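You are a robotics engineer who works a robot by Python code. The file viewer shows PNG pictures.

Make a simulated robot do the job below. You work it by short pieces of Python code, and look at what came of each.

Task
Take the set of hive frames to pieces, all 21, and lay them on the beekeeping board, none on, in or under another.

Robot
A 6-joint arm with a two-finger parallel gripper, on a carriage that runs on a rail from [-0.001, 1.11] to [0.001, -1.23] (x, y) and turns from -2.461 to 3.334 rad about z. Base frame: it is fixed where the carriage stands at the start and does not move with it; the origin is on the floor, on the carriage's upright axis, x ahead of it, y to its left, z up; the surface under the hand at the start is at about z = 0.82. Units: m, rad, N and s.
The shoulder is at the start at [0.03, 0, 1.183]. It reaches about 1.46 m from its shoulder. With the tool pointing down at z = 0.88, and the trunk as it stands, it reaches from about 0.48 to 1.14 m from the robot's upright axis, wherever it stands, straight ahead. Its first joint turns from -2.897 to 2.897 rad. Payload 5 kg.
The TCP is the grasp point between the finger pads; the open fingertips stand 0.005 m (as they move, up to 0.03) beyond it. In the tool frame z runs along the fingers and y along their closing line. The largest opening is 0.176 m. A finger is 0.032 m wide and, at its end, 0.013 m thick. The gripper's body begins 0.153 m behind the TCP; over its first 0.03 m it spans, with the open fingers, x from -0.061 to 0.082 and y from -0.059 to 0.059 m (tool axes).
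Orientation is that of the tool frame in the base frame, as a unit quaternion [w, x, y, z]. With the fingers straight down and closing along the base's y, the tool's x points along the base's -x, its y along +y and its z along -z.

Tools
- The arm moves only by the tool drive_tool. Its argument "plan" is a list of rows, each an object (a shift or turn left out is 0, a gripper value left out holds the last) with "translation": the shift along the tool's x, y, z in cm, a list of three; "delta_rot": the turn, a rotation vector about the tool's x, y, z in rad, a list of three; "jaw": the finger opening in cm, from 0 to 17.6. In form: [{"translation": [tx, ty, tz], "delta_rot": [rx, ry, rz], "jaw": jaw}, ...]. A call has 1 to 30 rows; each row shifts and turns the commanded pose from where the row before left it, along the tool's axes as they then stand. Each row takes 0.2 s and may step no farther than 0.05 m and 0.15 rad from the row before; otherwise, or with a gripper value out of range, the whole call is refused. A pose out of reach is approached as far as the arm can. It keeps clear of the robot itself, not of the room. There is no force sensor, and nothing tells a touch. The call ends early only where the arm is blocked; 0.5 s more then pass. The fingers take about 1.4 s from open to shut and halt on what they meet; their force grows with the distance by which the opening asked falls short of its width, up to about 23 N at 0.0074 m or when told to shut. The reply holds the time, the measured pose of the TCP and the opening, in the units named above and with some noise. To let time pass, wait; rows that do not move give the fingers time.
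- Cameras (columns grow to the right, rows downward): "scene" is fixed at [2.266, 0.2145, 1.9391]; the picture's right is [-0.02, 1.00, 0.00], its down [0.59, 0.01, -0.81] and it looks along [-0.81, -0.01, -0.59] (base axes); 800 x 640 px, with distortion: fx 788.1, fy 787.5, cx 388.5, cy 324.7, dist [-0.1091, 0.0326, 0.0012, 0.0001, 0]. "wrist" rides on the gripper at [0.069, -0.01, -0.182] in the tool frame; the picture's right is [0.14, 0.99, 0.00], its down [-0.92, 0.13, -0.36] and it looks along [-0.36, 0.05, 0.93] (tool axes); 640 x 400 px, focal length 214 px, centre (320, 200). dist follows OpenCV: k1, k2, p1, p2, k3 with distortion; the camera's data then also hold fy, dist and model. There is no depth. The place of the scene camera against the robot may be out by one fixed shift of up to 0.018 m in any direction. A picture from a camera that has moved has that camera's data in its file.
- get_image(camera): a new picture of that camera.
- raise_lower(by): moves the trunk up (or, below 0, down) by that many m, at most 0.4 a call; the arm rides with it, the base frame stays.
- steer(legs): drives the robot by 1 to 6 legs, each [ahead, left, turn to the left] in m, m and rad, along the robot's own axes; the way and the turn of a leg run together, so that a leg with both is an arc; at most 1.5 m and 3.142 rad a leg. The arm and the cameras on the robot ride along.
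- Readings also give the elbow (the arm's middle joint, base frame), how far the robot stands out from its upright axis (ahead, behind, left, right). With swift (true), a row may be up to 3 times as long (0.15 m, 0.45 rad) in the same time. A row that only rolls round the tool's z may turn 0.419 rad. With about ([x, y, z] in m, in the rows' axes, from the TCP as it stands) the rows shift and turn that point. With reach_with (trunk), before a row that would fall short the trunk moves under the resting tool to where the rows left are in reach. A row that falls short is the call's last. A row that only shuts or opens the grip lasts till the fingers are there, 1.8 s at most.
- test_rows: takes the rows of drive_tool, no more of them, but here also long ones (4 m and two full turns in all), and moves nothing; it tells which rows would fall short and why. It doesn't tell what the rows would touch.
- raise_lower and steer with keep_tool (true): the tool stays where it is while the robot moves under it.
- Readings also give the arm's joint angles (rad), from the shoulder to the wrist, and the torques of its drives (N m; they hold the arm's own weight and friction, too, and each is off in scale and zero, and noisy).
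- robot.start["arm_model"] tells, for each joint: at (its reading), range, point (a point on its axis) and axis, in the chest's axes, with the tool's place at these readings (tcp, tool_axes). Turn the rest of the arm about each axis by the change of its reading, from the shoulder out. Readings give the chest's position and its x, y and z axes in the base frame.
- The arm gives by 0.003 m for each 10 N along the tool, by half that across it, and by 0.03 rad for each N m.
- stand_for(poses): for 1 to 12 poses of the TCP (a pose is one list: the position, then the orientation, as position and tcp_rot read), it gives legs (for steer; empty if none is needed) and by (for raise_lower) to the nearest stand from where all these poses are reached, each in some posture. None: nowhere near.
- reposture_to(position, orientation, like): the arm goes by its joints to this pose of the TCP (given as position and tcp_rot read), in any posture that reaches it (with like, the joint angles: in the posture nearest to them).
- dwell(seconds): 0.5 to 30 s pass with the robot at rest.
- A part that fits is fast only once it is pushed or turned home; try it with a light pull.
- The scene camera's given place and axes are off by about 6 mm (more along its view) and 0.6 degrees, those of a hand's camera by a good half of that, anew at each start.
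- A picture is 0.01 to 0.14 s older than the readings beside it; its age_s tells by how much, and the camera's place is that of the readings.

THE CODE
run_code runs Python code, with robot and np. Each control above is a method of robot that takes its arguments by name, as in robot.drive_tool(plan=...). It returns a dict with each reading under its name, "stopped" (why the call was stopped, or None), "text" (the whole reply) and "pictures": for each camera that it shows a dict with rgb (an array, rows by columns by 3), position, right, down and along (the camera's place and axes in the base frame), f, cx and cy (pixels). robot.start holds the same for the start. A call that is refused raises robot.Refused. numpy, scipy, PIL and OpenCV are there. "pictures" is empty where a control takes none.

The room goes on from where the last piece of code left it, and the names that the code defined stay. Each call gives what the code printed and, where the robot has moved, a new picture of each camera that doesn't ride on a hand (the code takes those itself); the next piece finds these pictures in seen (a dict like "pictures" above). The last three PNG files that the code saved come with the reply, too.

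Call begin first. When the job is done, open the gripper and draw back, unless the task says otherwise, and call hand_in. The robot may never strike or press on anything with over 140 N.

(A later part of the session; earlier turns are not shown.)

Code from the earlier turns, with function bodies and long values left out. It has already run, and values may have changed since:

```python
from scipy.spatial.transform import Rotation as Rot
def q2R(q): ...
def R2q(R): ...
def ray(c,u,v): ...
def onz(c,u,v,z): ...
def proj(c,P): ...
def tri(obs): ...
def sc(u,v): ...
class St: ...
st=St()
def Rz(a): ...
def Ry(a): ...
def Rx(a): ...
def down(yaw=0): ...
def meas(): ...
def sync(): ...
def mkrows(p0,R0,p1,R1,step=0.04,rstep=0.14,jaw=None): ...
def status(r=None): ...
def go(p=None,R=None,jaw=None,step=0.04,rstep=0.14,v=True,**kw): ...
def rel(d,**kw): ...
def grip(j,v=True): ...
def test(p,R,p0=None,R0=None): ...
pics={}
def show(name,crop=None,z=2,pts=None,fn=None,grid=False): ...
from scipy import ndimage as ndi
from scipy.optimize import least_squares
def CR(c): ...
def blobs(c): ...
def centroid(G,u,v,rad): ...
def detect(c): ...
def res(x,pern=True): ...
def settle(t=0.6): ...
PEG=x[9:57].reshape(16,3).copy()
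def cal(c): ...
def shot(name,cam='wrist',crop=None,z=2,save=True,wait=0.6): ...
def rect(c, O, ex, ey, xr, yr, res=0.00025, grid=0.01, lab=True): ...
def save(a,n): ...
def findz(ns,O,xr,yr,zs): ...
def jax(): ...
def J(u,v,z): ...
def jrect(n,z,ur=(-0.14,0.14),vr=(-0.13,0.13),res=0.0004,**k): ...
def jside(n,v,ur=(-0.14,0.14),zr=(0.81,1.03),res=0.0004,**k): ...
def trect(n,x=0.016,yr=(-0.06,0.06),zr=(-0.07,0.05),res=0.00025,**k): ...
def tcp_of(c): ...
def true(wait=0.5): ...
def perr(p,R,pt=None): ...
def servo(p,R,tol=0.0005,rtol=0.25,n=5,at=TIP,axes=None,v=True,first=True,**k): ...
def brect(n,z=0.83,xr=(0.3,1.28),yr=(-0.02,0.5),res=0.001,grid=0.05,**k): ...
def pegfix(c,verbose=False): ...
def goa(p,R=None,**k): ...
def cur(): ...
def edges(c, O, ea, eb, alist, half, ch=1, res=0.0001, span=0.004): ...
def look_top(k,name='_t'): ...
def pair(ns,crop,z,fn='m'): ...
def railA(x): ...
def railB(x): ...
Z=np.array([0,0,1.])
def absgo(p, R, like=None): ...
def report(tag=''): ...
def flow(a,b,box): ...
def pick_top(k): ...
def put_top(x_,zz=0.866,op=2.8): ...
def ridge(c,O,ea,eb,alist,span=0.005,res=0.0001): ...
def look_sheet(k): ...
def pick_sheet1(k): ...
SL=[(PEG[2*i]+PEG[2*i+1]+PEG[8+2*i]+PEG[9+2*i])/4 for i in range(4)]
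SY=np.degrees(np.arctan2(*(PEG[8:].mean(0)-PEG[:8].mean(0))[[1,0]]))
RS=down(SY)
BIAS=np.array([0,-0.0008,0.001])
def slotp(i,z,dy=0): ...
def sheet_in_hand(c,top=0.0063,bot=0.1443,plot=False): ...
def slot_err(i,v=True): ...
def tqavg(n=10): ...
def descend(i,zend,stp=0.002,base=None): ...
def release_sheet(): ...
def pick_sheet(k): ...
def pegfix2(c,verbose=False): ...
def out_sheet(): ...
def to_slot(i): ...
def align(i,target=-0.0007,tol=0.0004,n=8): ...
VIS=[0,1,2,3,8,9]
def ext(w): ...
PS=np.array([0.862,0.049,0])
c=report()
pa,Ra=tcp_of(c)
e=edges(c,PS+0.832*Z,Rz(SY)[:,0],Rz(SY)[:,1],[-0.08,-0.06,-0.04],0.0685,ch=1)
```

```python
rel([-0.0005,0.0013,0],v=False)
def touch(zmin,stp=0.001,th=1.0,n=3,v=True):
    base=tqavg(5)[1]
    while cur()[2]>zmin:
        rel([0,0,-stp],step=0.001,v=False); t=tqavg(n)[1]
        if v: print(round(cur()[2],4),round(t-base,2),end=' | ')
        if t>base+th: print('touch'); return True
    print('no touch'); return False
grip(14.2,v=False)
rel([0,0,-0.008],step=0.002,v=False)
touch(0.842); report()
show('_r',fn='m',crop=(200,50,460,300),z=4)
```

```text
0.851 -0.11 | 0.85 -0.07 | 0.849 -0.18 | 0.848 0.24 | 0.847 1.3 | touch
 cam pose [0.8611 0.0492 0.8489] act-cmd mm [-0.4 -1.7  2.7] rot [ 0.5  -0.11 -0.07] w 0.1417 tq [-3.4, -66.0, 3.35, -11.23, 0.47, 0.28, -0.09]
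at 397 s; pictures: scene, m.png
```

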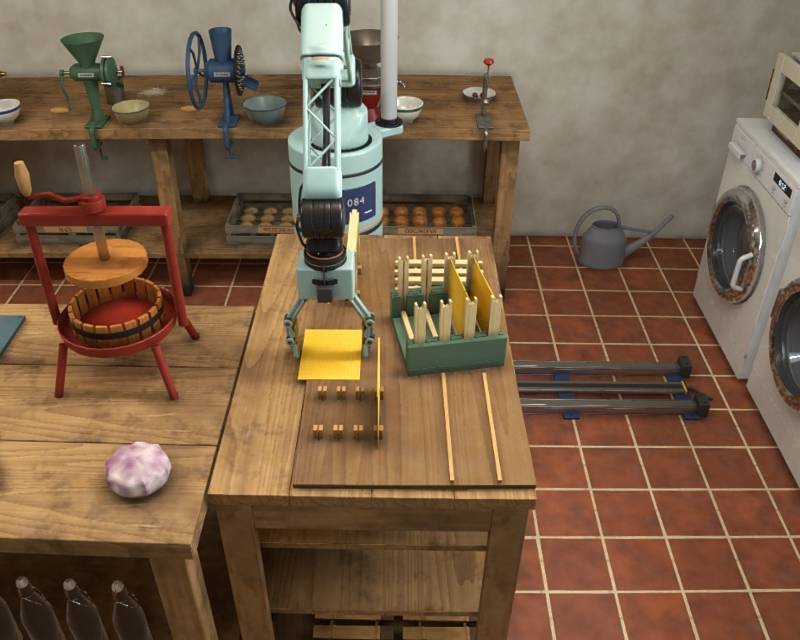

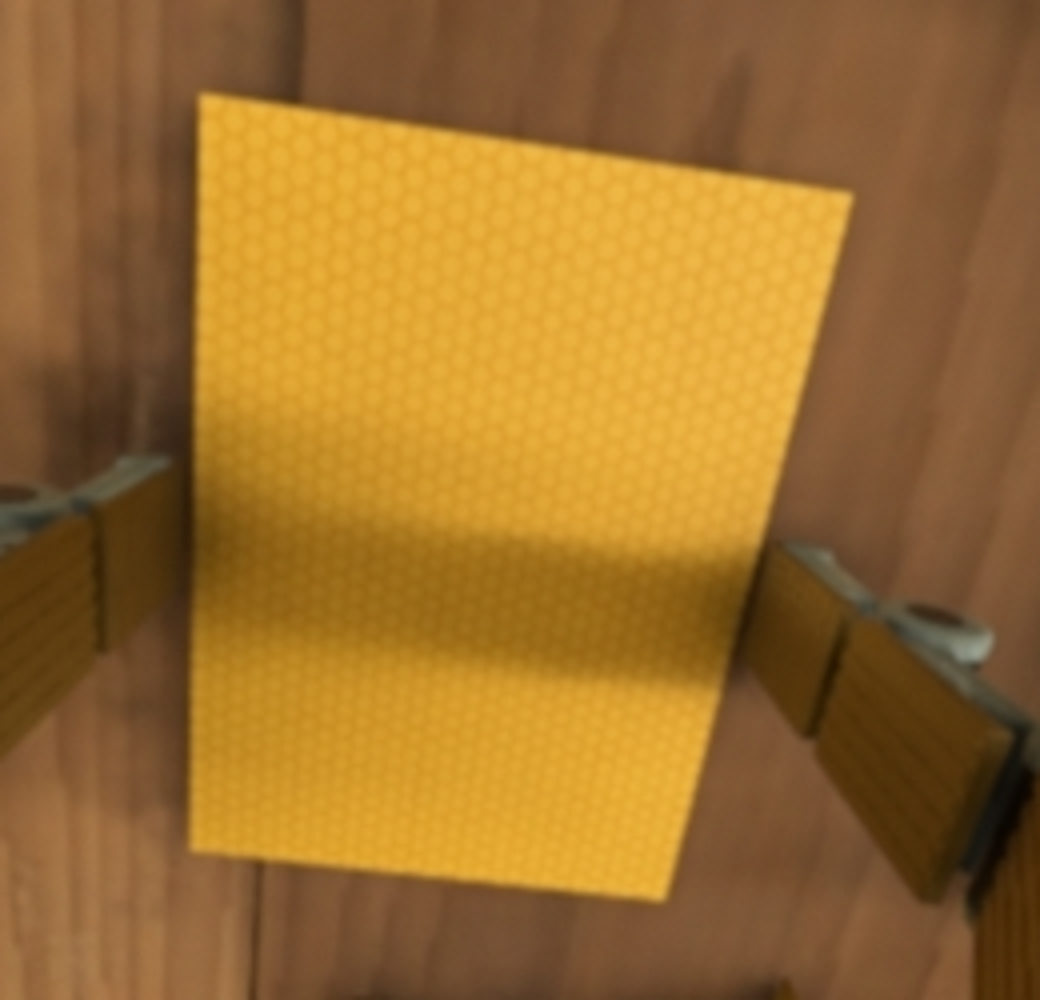

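```python
rel([0,0,0.0006],v=False)
grip(13.2,v=False); pics['t0']=report('closed')
rel([0,0,0.006],step=0.001,v=False); pics['t1']=report('lifted')
pair(['t0','t1'],(220,50,440,300),3.5)
print(flow('t0','t1',(240,62,265,87)),flow('t0','t1',(400,87,425,112)),flow('t0','t1',(235,250,260,275)))
```

```text
closed cam pose [0.8618 0.0503 0.8524] act-cmd mm [-0.1 -0.8  5.7] rot [ 0.8  -0.13 -0.11] w 0.1333 tq [0.25, -62.74, 3.55, -10.2, -0.4, 0.11, -0.14]
lifted cam pose [0.8615 0.0485 0.854 ] act-cmd mm [-0.6 -2.2  1.6] rot [-0.05 -0.22 -0.15] w 0.1316 tq [-2.36, -67.45, 3.65, -11.99, 0.36, 0.21, -0.2]
(array([2.2441, 1.9099], dtype=float32), 0.9805481943659221) (array([-0.0513,  1.0703], dtype=float32), 0.9966810267192322) (array([ 2.0527, -1.671 ], dtype=float32), 0.8809513706260981)
at 401 s; pictures: scene, m.png
```

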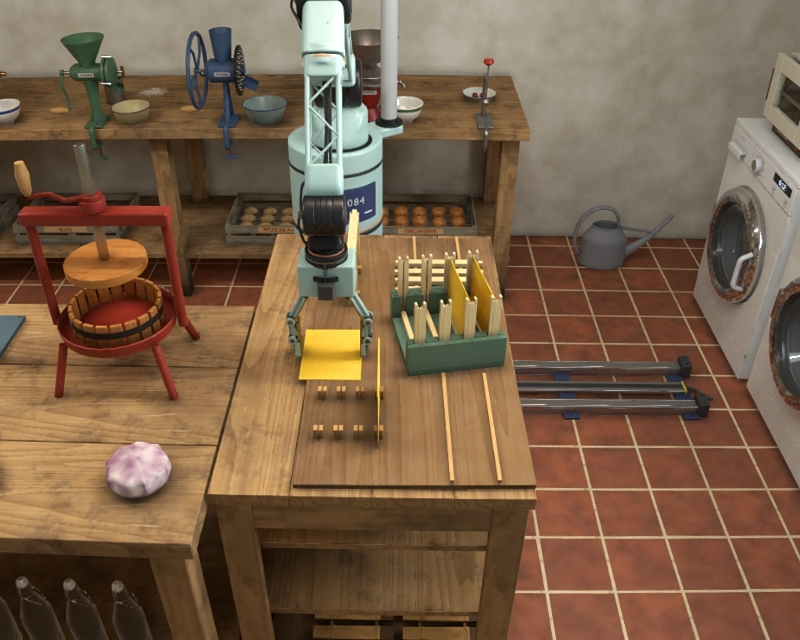

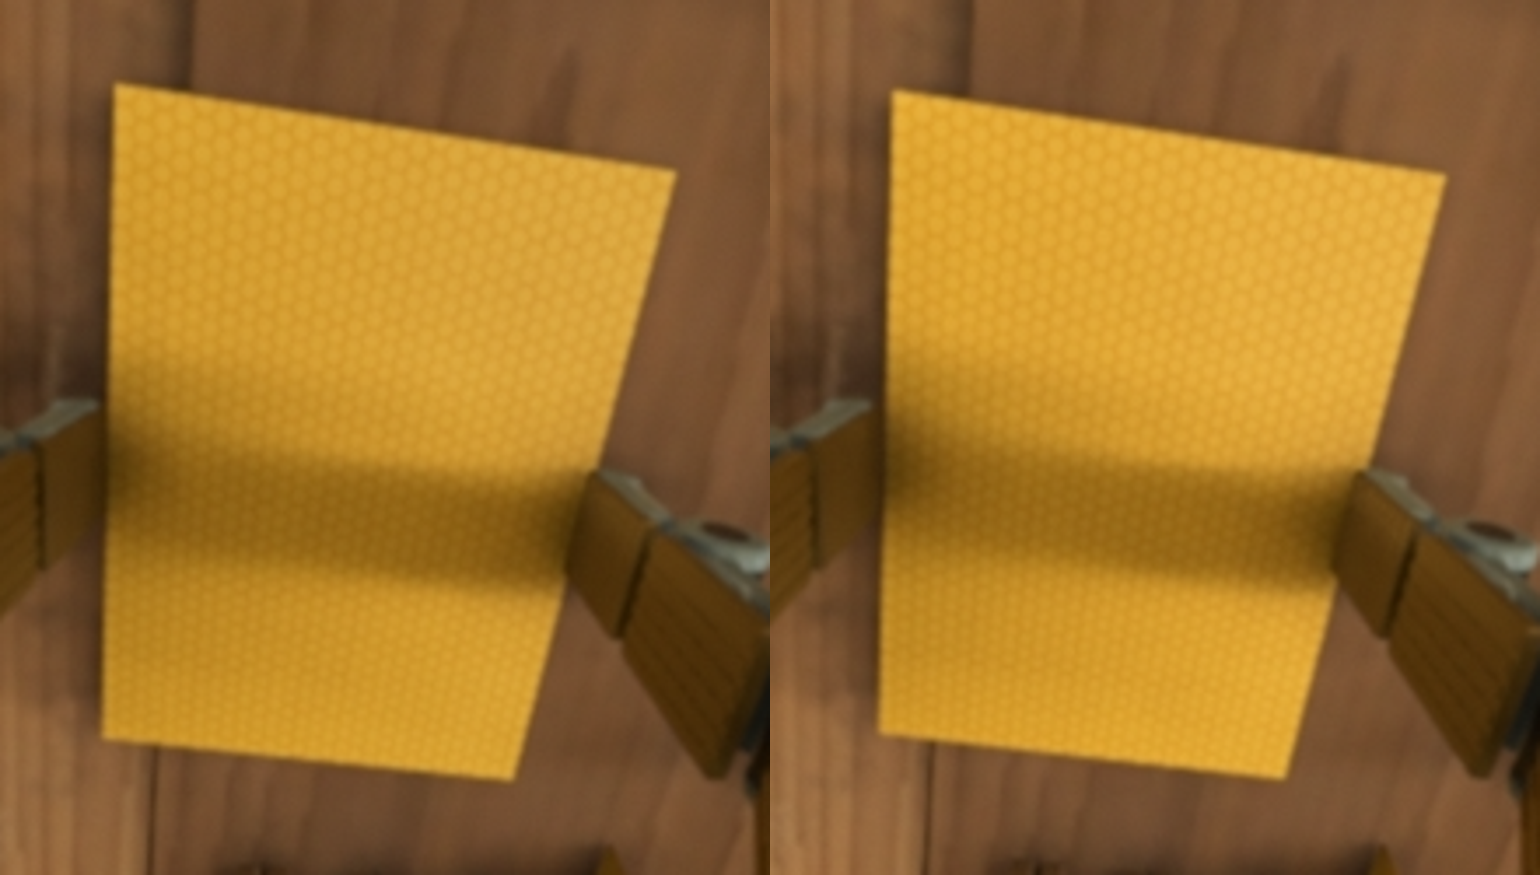

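```python
def sheet_edges(c,z=0.833):
    pa,Ra=tcp_of(c);ex,ey=Rz(SY)[:,0],Rz(SY)[:,1]
    O=np.array([0.862,pa[1],z])
    e=edges(c,O,ex,ey,[-0.08,-0.06,-0.04,0.05,0.07],0.068,ch=1,span=0.012)
    w=c['width']
    tips=[pa+Ra@[0,s*w/2,ext(w)] for s in (-1,1)]
    print('sheet y',np.round((pa[1]+e[:,1].mean()+np.array([-.5,.5])*e[:,2].mean())*1000,1),'tips',np.round(np.array(tips)*1000,1).tolist())
for n in ('t0','t1'): sheet_edges(pics[n])
rel([0,0,0.01],step=0.004,v=False); grip(14.6,v=False); c=report(); sheet_edges(c)
pa,Ra=tcp_of(c);w=c['width']
save(np.concatenate([rect(c,pa+s*w/2*Ra[:,1],-Ra[:,0],Ra[:,2],(-0.03,0.03),(-0.035,0.035),0.0001,grid=0.005) for s in (-1,1)],1),'m')
```

```text
sheet y [-16.1 120.8] tips [[862.7, -16.1, 831.7], [860.9, 117.2, 833.5]]
sheet y [-16.8 119.3] tips [[862.4, -17.3, 833.8], [860.7, 114.3, 833.7]]
 cam pose [0.8604 0.0485 0.8638] act-cmd mm [-1.2 -2.   1.5] rot [-0.07 -0.11 -0.13] w 0.1457 tq [-2.26, -67.45, 3.44, -12.25, 0.38, 0.27, -0.16]
sheet y [-17.  119.4] tips [[861.4, -24.4, 847.5], [859.5, 121.3, 847.3]]
at 403 s; pictures: scene, m.png
```

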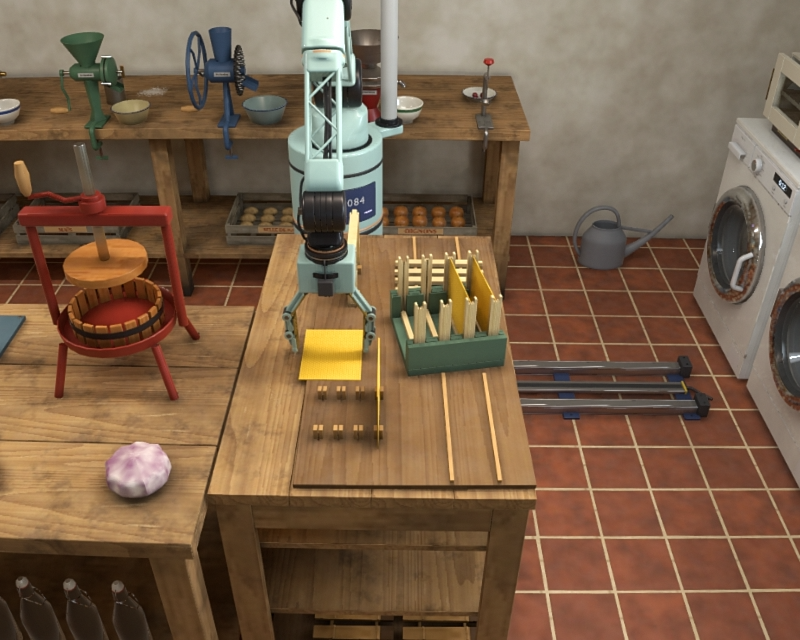

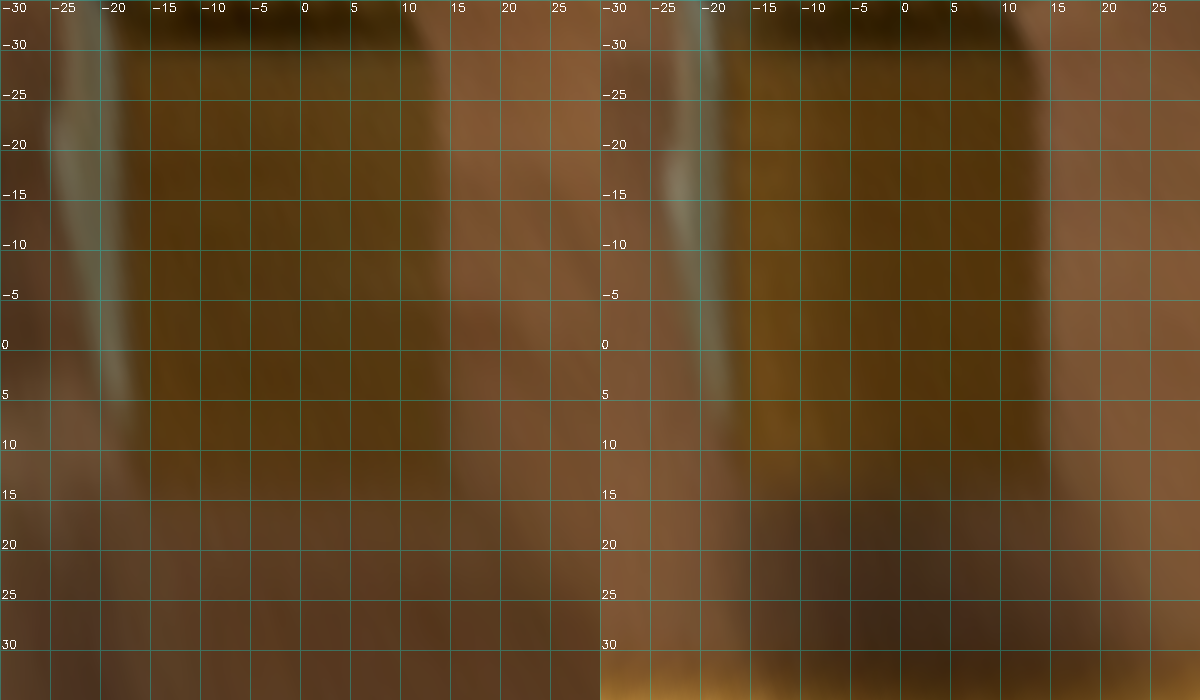

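```python
goa([0.862,0.0525,0.858],RS,jaw=14.2,step=0.004,v=False); settle(0.6)
goa([0.862,0.0525,0.8484],RS,step=0.002,v=False)
sheet_edges(report())
for i in range(3):
    rel([-0.00009*1,0.006,0],step=0.001,v=False); sheet_edges(report())
show('_r',fn='m',crop=(200,50,460,300),z=4)
```

```text
cam pose [0.8625 0.0507 0.8487] act-cmd mm [ 0.2 -1.9  1.8] rot [-0.08 -0.15 -0.19] w 0.1416 tq [-2.19, -67.82, 3.42, -11.87, 0.34, 0.25, -0.11]
sheet y [-16.8 119.1] tips [[863.4, -20.1, 831.2], [861.6, 121.4, 831.0]]
 cam pose [0.8617 0.0584 0.8495] act-cmd mm [-0.  -0.7  2. ] rot [-0.1  -0.16 -0.2 ] w 0.1416 tq [-2.43, -67.85, 3.64, -11.99, 0.51, 0.22, -0.17]
sheet y [-13.1 123.5] tips [[862.6, -12.4, 832.0], [860.9, 129.2, 831.8]]
 cam pose [0.8618 0.0633 0.8492] act-cmd mm [-0.5 -2.3  1.7] rot [-0.17 -0.2  -0.14] w 0.1416 tq [-2.53, -67.36, 3.77, -11.89, 0.42, 0.26, -0.16]
sheet y [ -8.1 128.1] tips [[862.8, -7.5, 831.8], [860.9, 134.1, 831.4]]
 cam pose [0.8618 0.0695 0.8481] act-cmd mm [-0.3 -1.4  1.4] rot [-0.12 -0.15 -0.2 ] w 0.1416 tq [-2.63, -67.67, 3.89, -12.16, 0.4, 0.22, -0.17]
sheet y [ -1.5 134.1] tips [[862.7, -1.3, 830.6], [861.0, 140.3, 830.3]]
at 414 s; pictures: scene, m.png
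```

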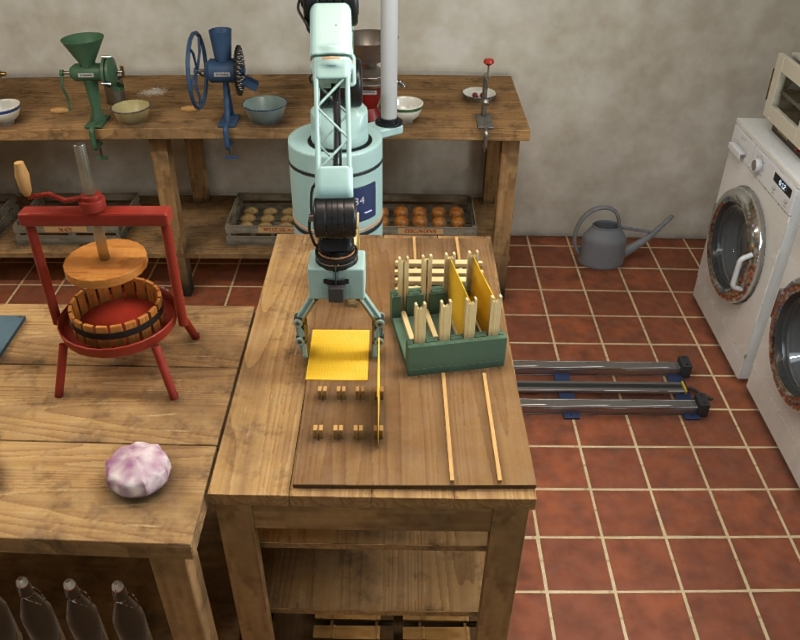

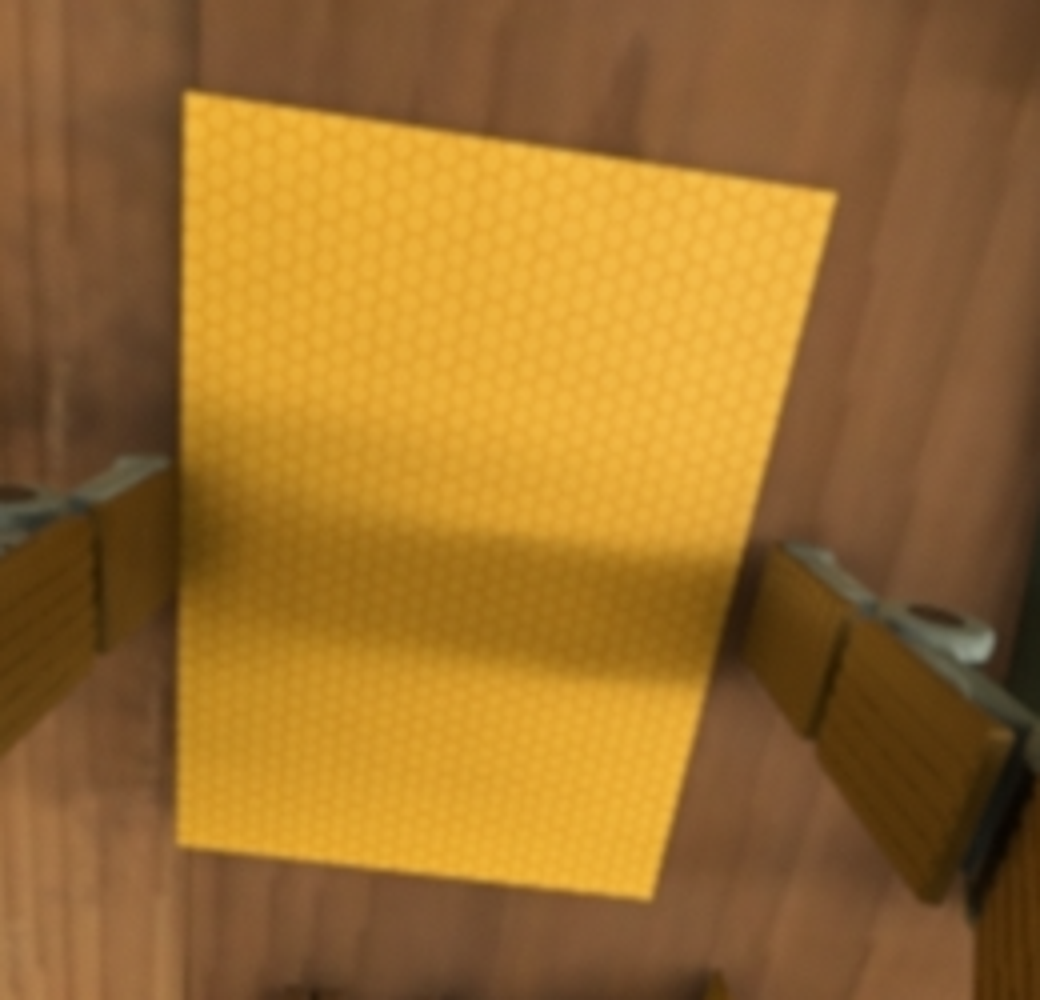

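```python
for i in range(3):
    rel([-0.00009*1,0.006,0],step=0.001,v=False); sheet_edges(report())
rel([0,-0.003,0],step=0.001,v=False); sheet_edges(report())
show('_r',fn='m',crop=(200,50,460,300),z=4)
```

```text
cam pose [0.8626 0.0759 0.8494] act-cmd mm [ 0.1 -0.3  1.6] rot [-0.13 -0.24 -0.24] w 0.1416 tq [-2.99, -68.19, 4.01, -12.03, 0.38, 0.24, -0.08]
sheet y [  4.5 141. ] tips [[863.5, 5.0, 831.9], [861.9, 146.6, 831.6]]
 cam pose [0.8624 0.0831 0.8488] act-cmd mm [ 0.3 -0.2  1.8] rot [-0.17 -0.23 -0.11] w 0.1416 tq [-2.12, -67.89, 3.62, -11.98, 0.53, 0.22, -0.17]
sheet y [ 11.8 147.7] tips [[863.4, 12.3, 831.5], [861.5, 153.8, 831.1]]
 cam pose [0.8606 0.0891 0.8489] act-cmd mm [-0.7  0.3  1.2] rot [-0.05 -0.2  -0.22] w 0.1416 tq [-2.5, -67.81, 3.42, -12.44, 0.47, 0.2, -0.19]
sheet y [ 18.  154.2] tips [[861.5, 18.3, 831.4], [859.9, 159.9, 831.3]]
 cam pose [0.8608 0.0869 0.8486] act-cmd mm [-0.8  0.6  1.6] rot [-0.14 -0.15 -0.31] w 0.1416 tq [-2.56, -67.9, 3.51, -12.26, 0.35, 0.29, -0.13]
sheet y [ 18.  153.9] tips [[861.5, 16.1, 831.1], [860.1, 157.7, 830.8]]
at 422 s; pictures: scene, m.png
```

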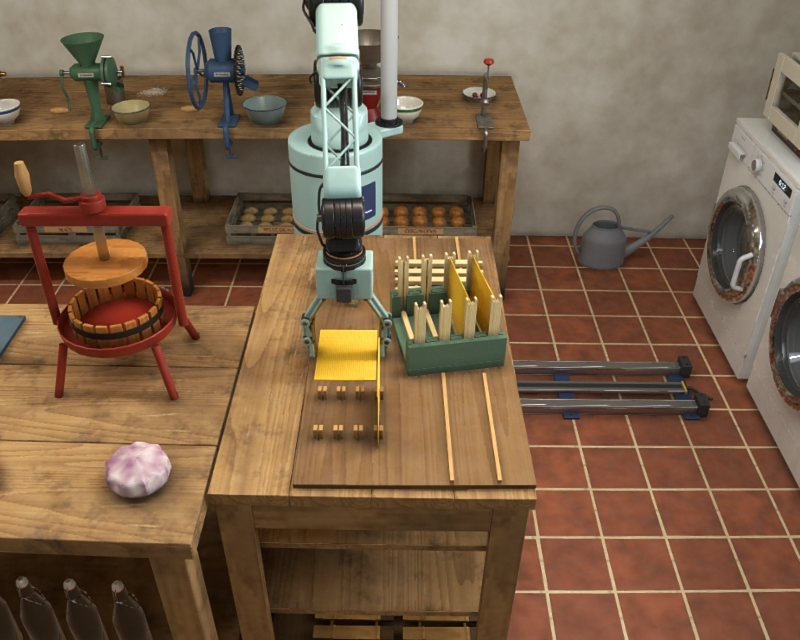

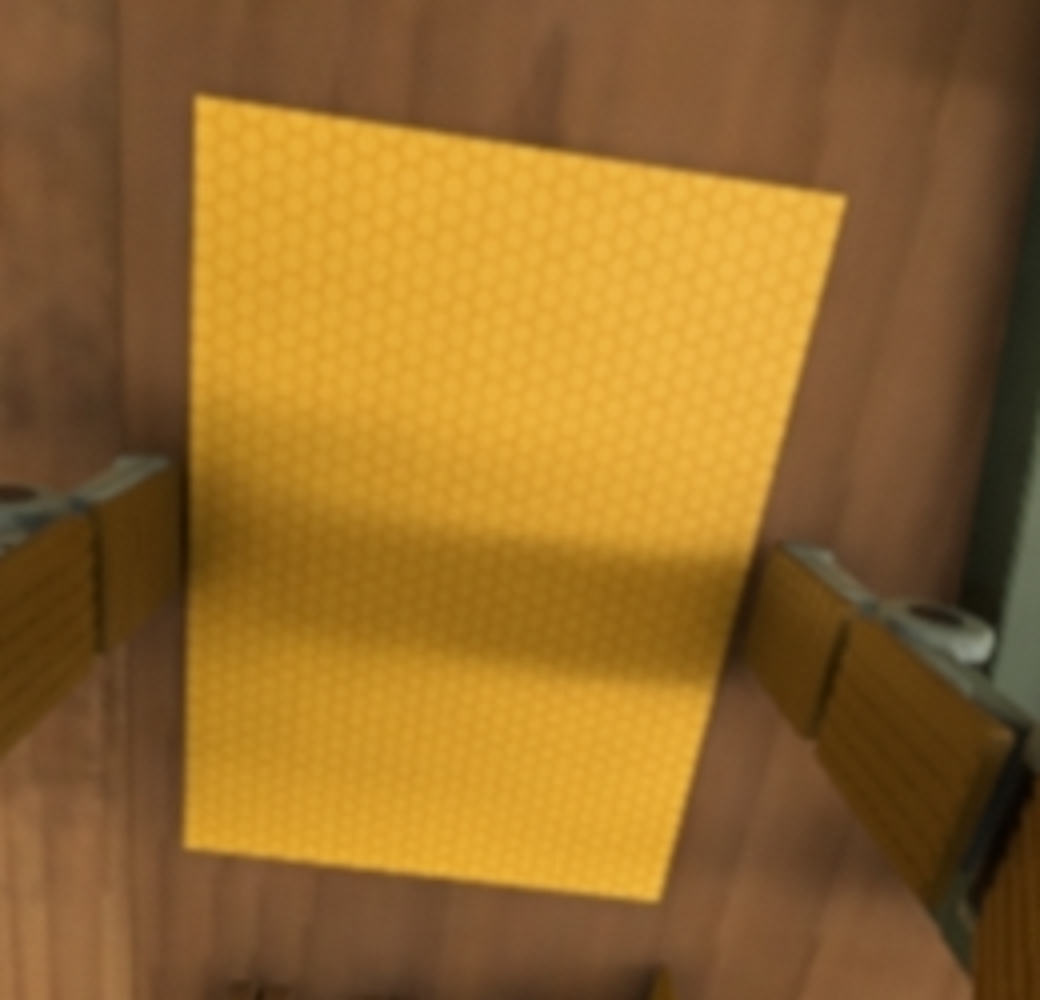

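```python
rel([0,-0.0008,0.0003],v=False)
grip(13.48,v=False); pics['t0']=report('closed'); sheet_edges(pics['t0'])
rel([0,0,0.006],step=0.001,v=False); pics['t1']=report('lifted'); sheet_edges(pics['t1'])
pair(['t0','t1'],(220,50,440,300),3.5)
print(flow('t0','t1',(240,62,265,87)),flow('t0','t1',(400,87,425,112)),flow('t0','t1',(235,250,260,275)))
```

```text
closed cam pose [0.8609 0.0863 0.8505] act-cmd mm [-0.9  0.6  2.9] rot [ 0.06 -0.12 -0.2 ] w 0.1355 tq [-1.11, -65.38, 3.65, -11.32, 0.08, 0.09, -0.13]
sheet y [ 18.5 154.7] tips [[861.8, 18.6, 831.2], [860.2, 154.1, 831.4]]
lifted cam pose [0.8622 0.085  0.8556] act-cmd mm [ 0.1 -0.1  1.4] rot [-0.04 -0.16 -0.14] w 0.1347 tq [-2.17, -67.78, 3.73, -12.09, 0.45, 0.25, -0.15]
sheet y [ 17.4 154.4] tips [[863.1, 17.6, 836.2], [861.3, 152.3, 836.1]]
(array([2.2346, 1.0084], dtype=float32), 0.9844491845166593) (array([-1.1204,  0.3679], dtype=float32), 0.9669903341956275) (array([ 1.9576, -2.2553], dtype=float32), 0.9761426414586206)
at 426 s; pictures: scene, m.png
```

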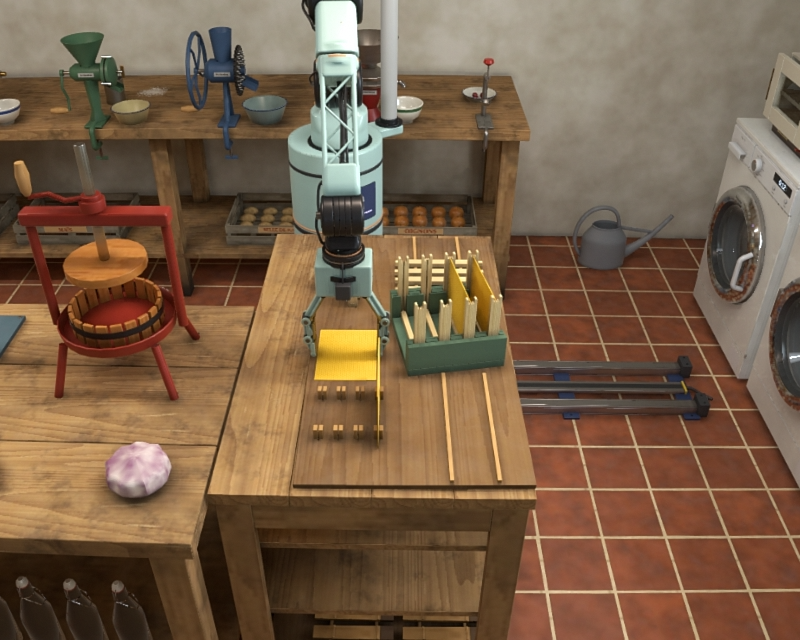

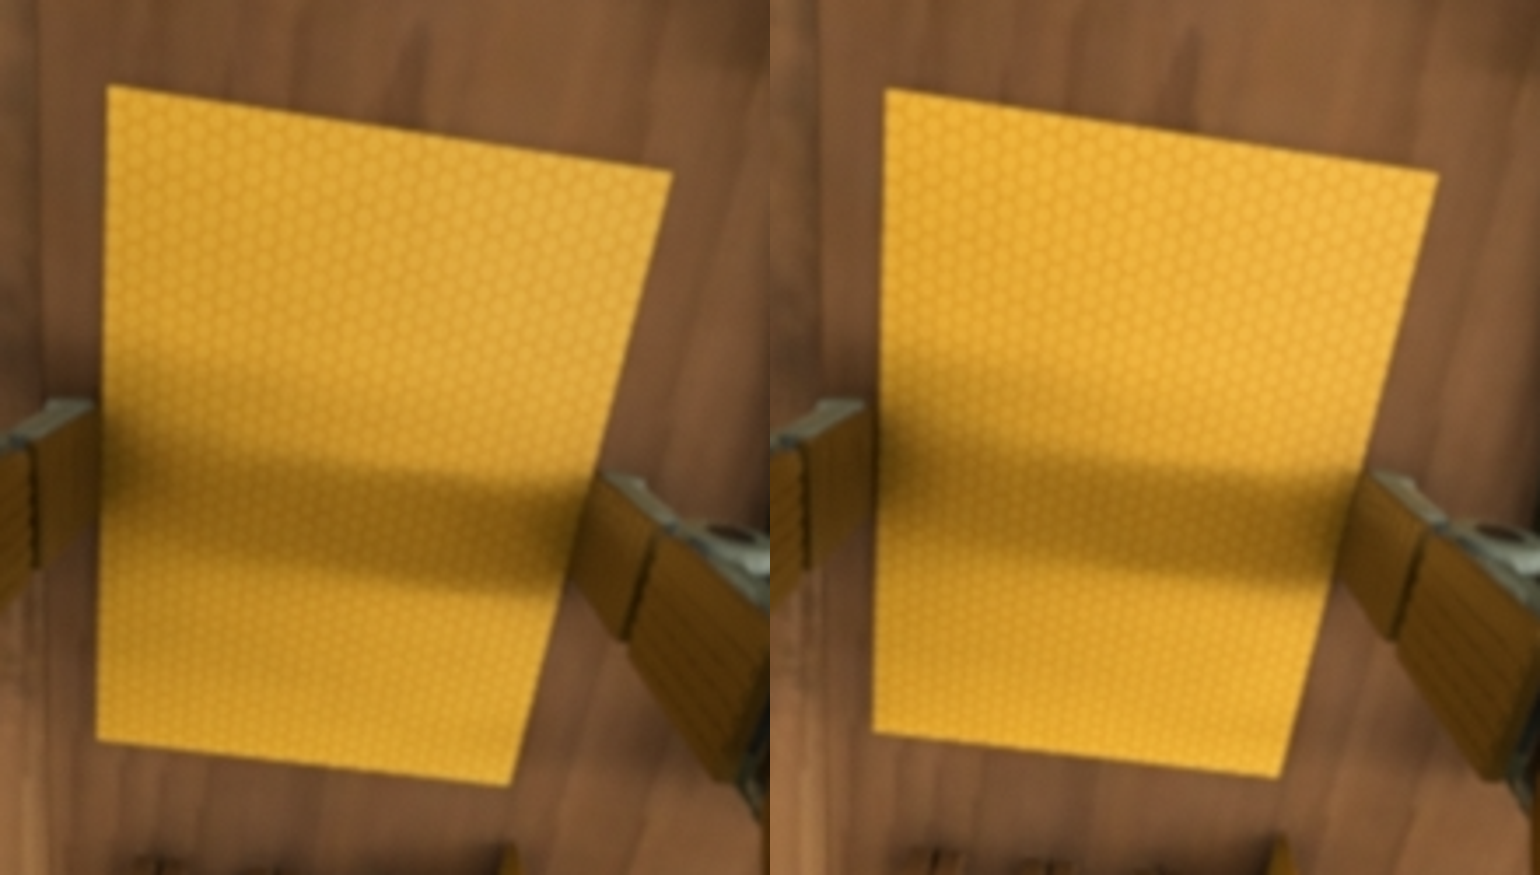

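```python
rel([0,0,0.03],step=0.01,v=False)
goa([0.86,0.085,1.10],RS,v=False); grip(3,v=False)
ZS=0.998
def held(lo=0.0012,hi=0.004):
    w=st.last['width']
    if not lo<w<hi: raise RuntimeError('not held: width %.4f at %s'%(w,cur()))
def smooth(p,R=None,vmax=0.016,rmax=0.08,chk=None):
    # eased straight move, actual coordinates
    p=np.array(p,float)-BIAS; R=st.R if R is None else R
    rv=Rot.from_matrix(st.R.T@R).as_rotvec(); d=p-st.p
    n=int(max(3,np.ceil(max(np.linalg.norm(d)/vmax,np.linalg.norm(rv)/rmax)*np.pi/2)))
    s=(1-np.cos(np.linspace(0,np.pi,n+1)))/2; rows=[];R0=st.R
    for a,b in zip(s[:-1],s[1:]):
        Ra=R0@Rot.from_rotvec(rv*a).as_matrix()
        rows.append({'translation':[float(x) for x in Ra.T@d*(b-a)*100],'delta_rot':[float(x) for x in rv*(b-a)]})
    for i in range(0,n,30):
        r=robot.drive_tool(plan=rows[i:i+30]); st.last=r
        if r['stopped'] or 'out of reach' in r['text']:
            print(r['text']); sync(); raise RuntimeError('stopped')
    st.p,st.R=p,R
    if chk: held(*chk)
pick_sheet(2); held()
```

```text
sheet v [0.1 0.  0.  0.  0.  0.1 0.2] dv -1.1 dyaw -0.05 tip [0.802  0.3389 1.0278]
sheet v [0.4 0.4 0.4 0.3 0.3 0.3 0.3] dv -0.05 dyaw -0.07 tip [0.8016 0.3381 0.979 ]
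gripped cam pose [0.8016 0.3381 0.9989] act-cmd mm [0.8 1.2 1.4] rot [0.22 0.04 0.03] w 0.0022 tq [-2.66, -64.09, 4.11, -15.38, 0.41, 0.3, -0.14]
lifted cam pose [0.8017 0.3373 1.0404] act-cmd mm [-0.1  0.2  1.1] rot [0.2  0.03 0.05] w 0.0022 tq [-2.5, -63.69, 3.41, -16.22, 0.4, 0.24, -0.11]
at 441 s; pictures: scene, m2.png
```

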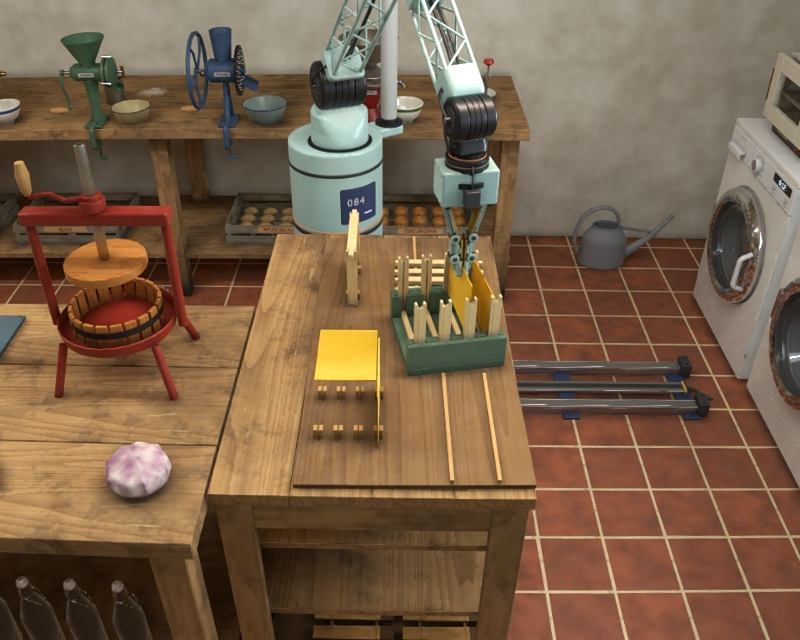

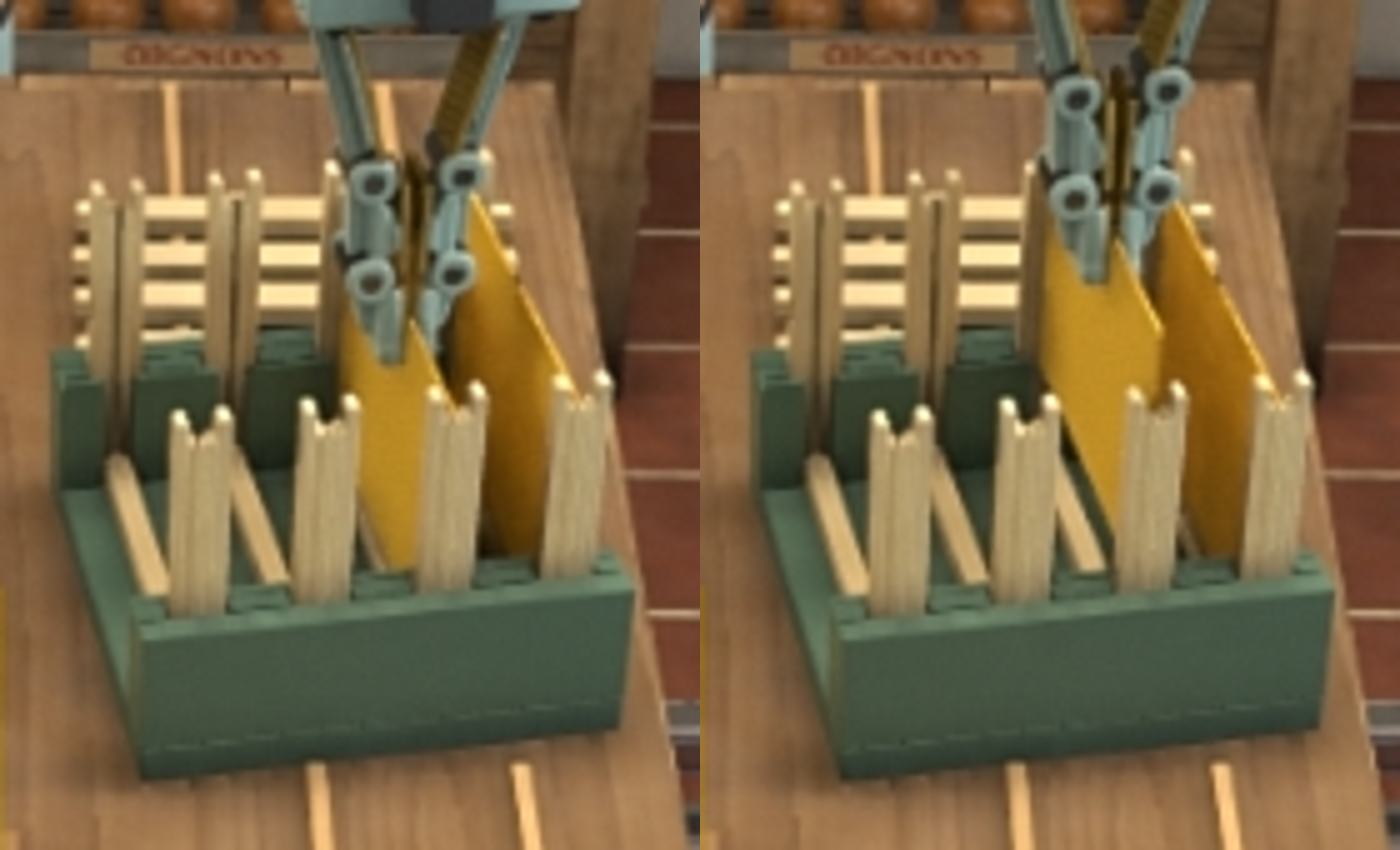

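```python
BOT=0.139; SH=(0.0012,0.004)
def corners(tag=''):
    c=shot('_c',save=False,wait=0.5);pa,Ra=tcp_of(c);top=BOT-0.138
    im=rect(c,pa+top*Ra[:,2],Ra[:,0],Ra[:,1],(-0.11,0.11),(-0.0005,0.0005),0.0001,grid=0).astype(float).mean(0)
    yel=ndi.gaussian_filter1d(im[:,0]+im[:,1]-2*im[:,2],3); g=np.gradient(yel); xs=-0.11+np.arange(len(g))*0.0001
    m=xs>0.08;a=xs[m][np.argmin(g[m])];m=xs<-0.08;b=xs[m][np.argmax(g[m])]
    print(tag,'corners mm',round(a*1000,1),round(b*1000,1),'w',st.last['width'])
corners('in frame')
rel([0,0,0.06],step=0.006,v=False);held();corners()
rel([0,0,0.066],step=0.008,v=False);held();corners('out')
def to_slot(i):
    y=SL[i][1];dz=BOT-0.1443
    smooth([0.86,y,1.17],RS,chk=SH);corners('a')
    smooth([0.90,y,1.05],RS,chk=SH);corners('b')
    smooth(slotp(i,1.035),RS,chk=SH);corners('c')
    smooth(slotp(i,1.0045+dz,-0.0015),RS,vmax=0.008,chk=SH);corners('d')
to_slot(2)
c=shot('u0',crop=(200,40,440,300),z=3); sheet_in_hand(c,top=BOT-0.138,bot=BOT)
print(align(2))
```

```text
in frame corners mm 94.1 -92.1 w 0.0022
 corners mm 94.1 -92.1 w 0.0022
out corners mm 94.1 -92.1 w 0.0022
a corners mm 94.0 -92.1 w 0.0022
b corners mm 98.1 -92.0 w 0.0022
c corners mm 84.6 -92.1 w 0.0022
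d corners mm 84.5 -92.1 w 0.0022
top ridge [0.2 0.2 0.2 0.2 0.1 0.1] slope deg 0.04 ic 0.16
bottom face edge [(0.085, np.float64(0.9), 43, 26), (0.078, np.float64(-3.6), 32, 25), (0.044, np.float64(-3.9), 22, 27), (0.036, np.float64(-3.9), 25, 26)]
n 6 near/far mm [-0.97 -0.33] bottom z 0.861 z act-cmd 1.78 dx 0.3 roll -0.28 tq [-2.88, -79.97] -19.99
n 6 near/far mm [0.67 0.19] bottom z 0.8601 z act-cmd 0.94 dx 0.6 roll 0.26 tq [-2.3, -79.9] -19.92
n 6 near/far mm [-0.36 -0.91] bottom z 0.8606 z act-cmd 1.44 dx 0.6 roll 0.23 tq [-2.79, -80.01] -19.66
True
at 465 s; pictures: scene, u0.png
```

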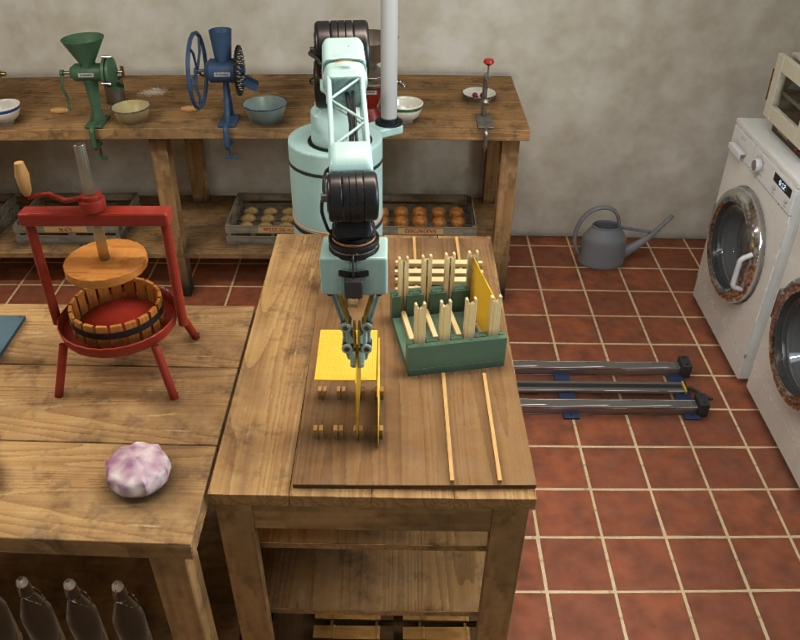

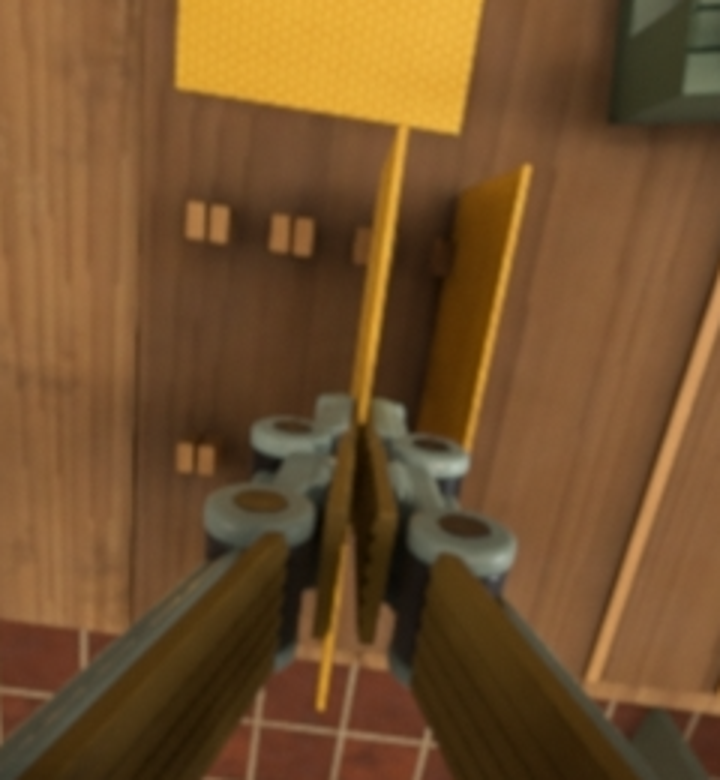

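```python
def insert(i):
    base=tqavg(4)[1]
    ok=descend(i,0.851,base=base)
    if not ok: 
        rel([0,0,0.004],step=0.002,v=False); return False
    ok=descend(i,0.838,0.004,base=base)
    if not ok: return False
    descend(i,0.828,0.0015,base=base); held(); return True
print(insert(2))
```

```text
n 6 near/far mm [-0.3  -0.85] bottom z 0.8592 z act-cmd 1.98 dx 0.7 roll 0.28 tq [-2.23, -79.62] -20.24
n 6 near/far mm [-0.28 -0.72] bottom z 0.8563 z act-cmd 1.14 dx 0.4 roll 0.29 tq [-2.41, -79.9] -20.15
n 6 near/far mm [-0.31 -0.8 ] bottom z 0.8549 z act-cmd 1.68 dx 0.5 roll 0.25 tq [-2.62, -80.0] -19.42
n 6 near/far mm [-0.2  -0.71] bottom z 0.8529 z act-cmd 1.66 dx 0.5 roll 0.29 tq [-2.62, -80.09] -19.64
n 6 near/far mm [-0.17 -0.69] bottom z 0.8514 z act-cmd 2.16 dx 0.5 roll 0.26 tq [-2.62, -80.28] -19.7
n 6 near/far mm [-1.14 -1.63] bottom z 0.8489 z act-cmd 1.74 dx 0.8 roll 0.23 tq [-2.13, -80.01] -19.68
n 6 near/far mm [-0.66 -1.22] bottom z 0.8452 z act-cmd 1.97 dx 0.8 roll 0.22 tq [-2.71, -79.86] -19.96
n 6 near/far mm [-0.52 -1.1 ] bottom z 0.8409 z act-cmd 1.73 dx 0.7 roll 0.22 tq [-2.42, -80.25] -19.59
n 6 near/far mm [-0.68 -1.22] bottom z 0.8365 z act-cmd 1.33 dx 0.3 roll 0.33 tq [-2.37, -80.41] -19.51
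n 6 near/far mm [-0.62 -1.24] bottom z 0.8351 z act-cmd 1.35 dx 0.5 roll 0.34 tq [-2.68, -80.47] -19.62
n 6 near/far mm [-0.6  -1.31] bottom z 0.8339 z act-cmd 1.7 dx 0.5 roll 0.29 tq [-2.81, -79.7] -19.73
n 6 near/far mm [-0.5  -1.16] bottom z 0.8329 z act-cmd 2.23 dx 0.3 roll 0.32 tq [-2.38, -80.29] -19.67
n 6 near/far mm [-0.52 -1.12] bottom z 0.8311 z act-cmd 1.88 dx 0.4 roll 0.23 tq [-2.45, -80.36] -19.64
n 6 near/far mm [-0.54 -0.99] bottom z 0.83 z act-cmd 2.26 dx 0.1 roll 0.23 tq [-2.58, -80.14] -19.18
n 6 near/far mm [-0.57 -1.08] bottom z 0.8288 z act-cmd 2.63 dx 0.2 roll 0.28 tq [-2.75, -77.98] -18.24
contact
True
at 489 s; pictures: scene
```

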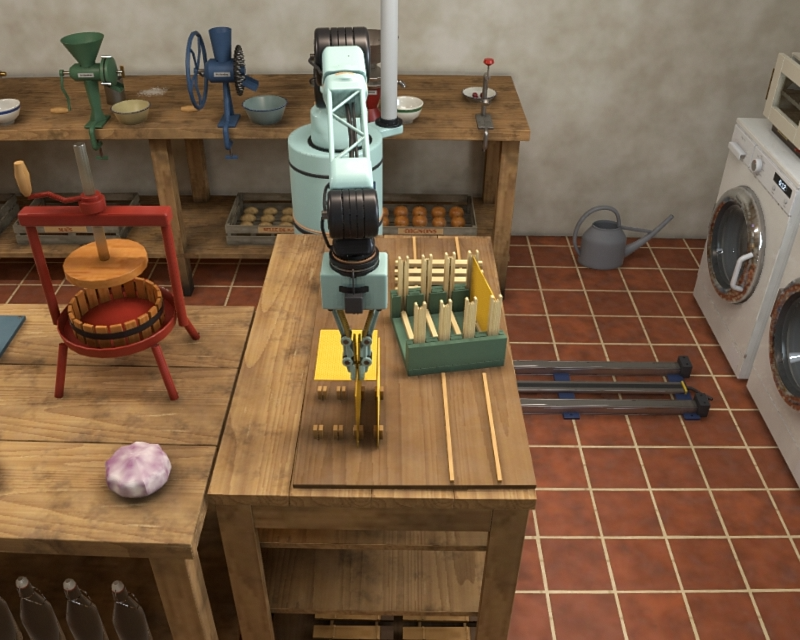

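```python
def release_sheet():
    rel([0,0,0.0008],v=False)
    grip(1.5,v=False); settle(0.6)
    rel([0,0,0.045],step=0.008,v=False); shot('rs',crop=(200,40,440,300),z=3)
    goa([cur()[0]-0.03,cur()[1],1.09],v=False)
release_sheet()
pick_sheet(3); held(); corners()
```

```text
sheet v [1.  1.  1.  1.  1.1 1.1 1.2] dv -0.22 dyaw 0.06 tip [0.7903 0.3928 1.0253]
sheet v [-0.9 -0.9 -0.9 -0.9 -0.9 -0.9 -0.8] dv -0.06 dyaw 0.04 tip [0.7908 0.3908 0.9793]
gripped cam pose [0.7908 0.3907 0.9992] act-cmd mm [-0.1 -0.7  1.4] rot [ 0.13 -0.12 -0.02] w 0.0019 tq [-2.33, -64.97, 3.85, -15.73, 0.36, 0.26, -0.15]
lifted cam pose [0.7896 0.3909 1.0412] act-cmd mm [-1.  -0.8  1.5] rot [ 0.11 -0.07 -0.05] w 0.0019 tq [-2.62, -64.23, 3.55, -16.72, 0.41, 0.33, -0.18]
 corners mm 93.4 -93.5 w 0.0019
at 506 s; pictures: scene, rs.png, m2.png
```

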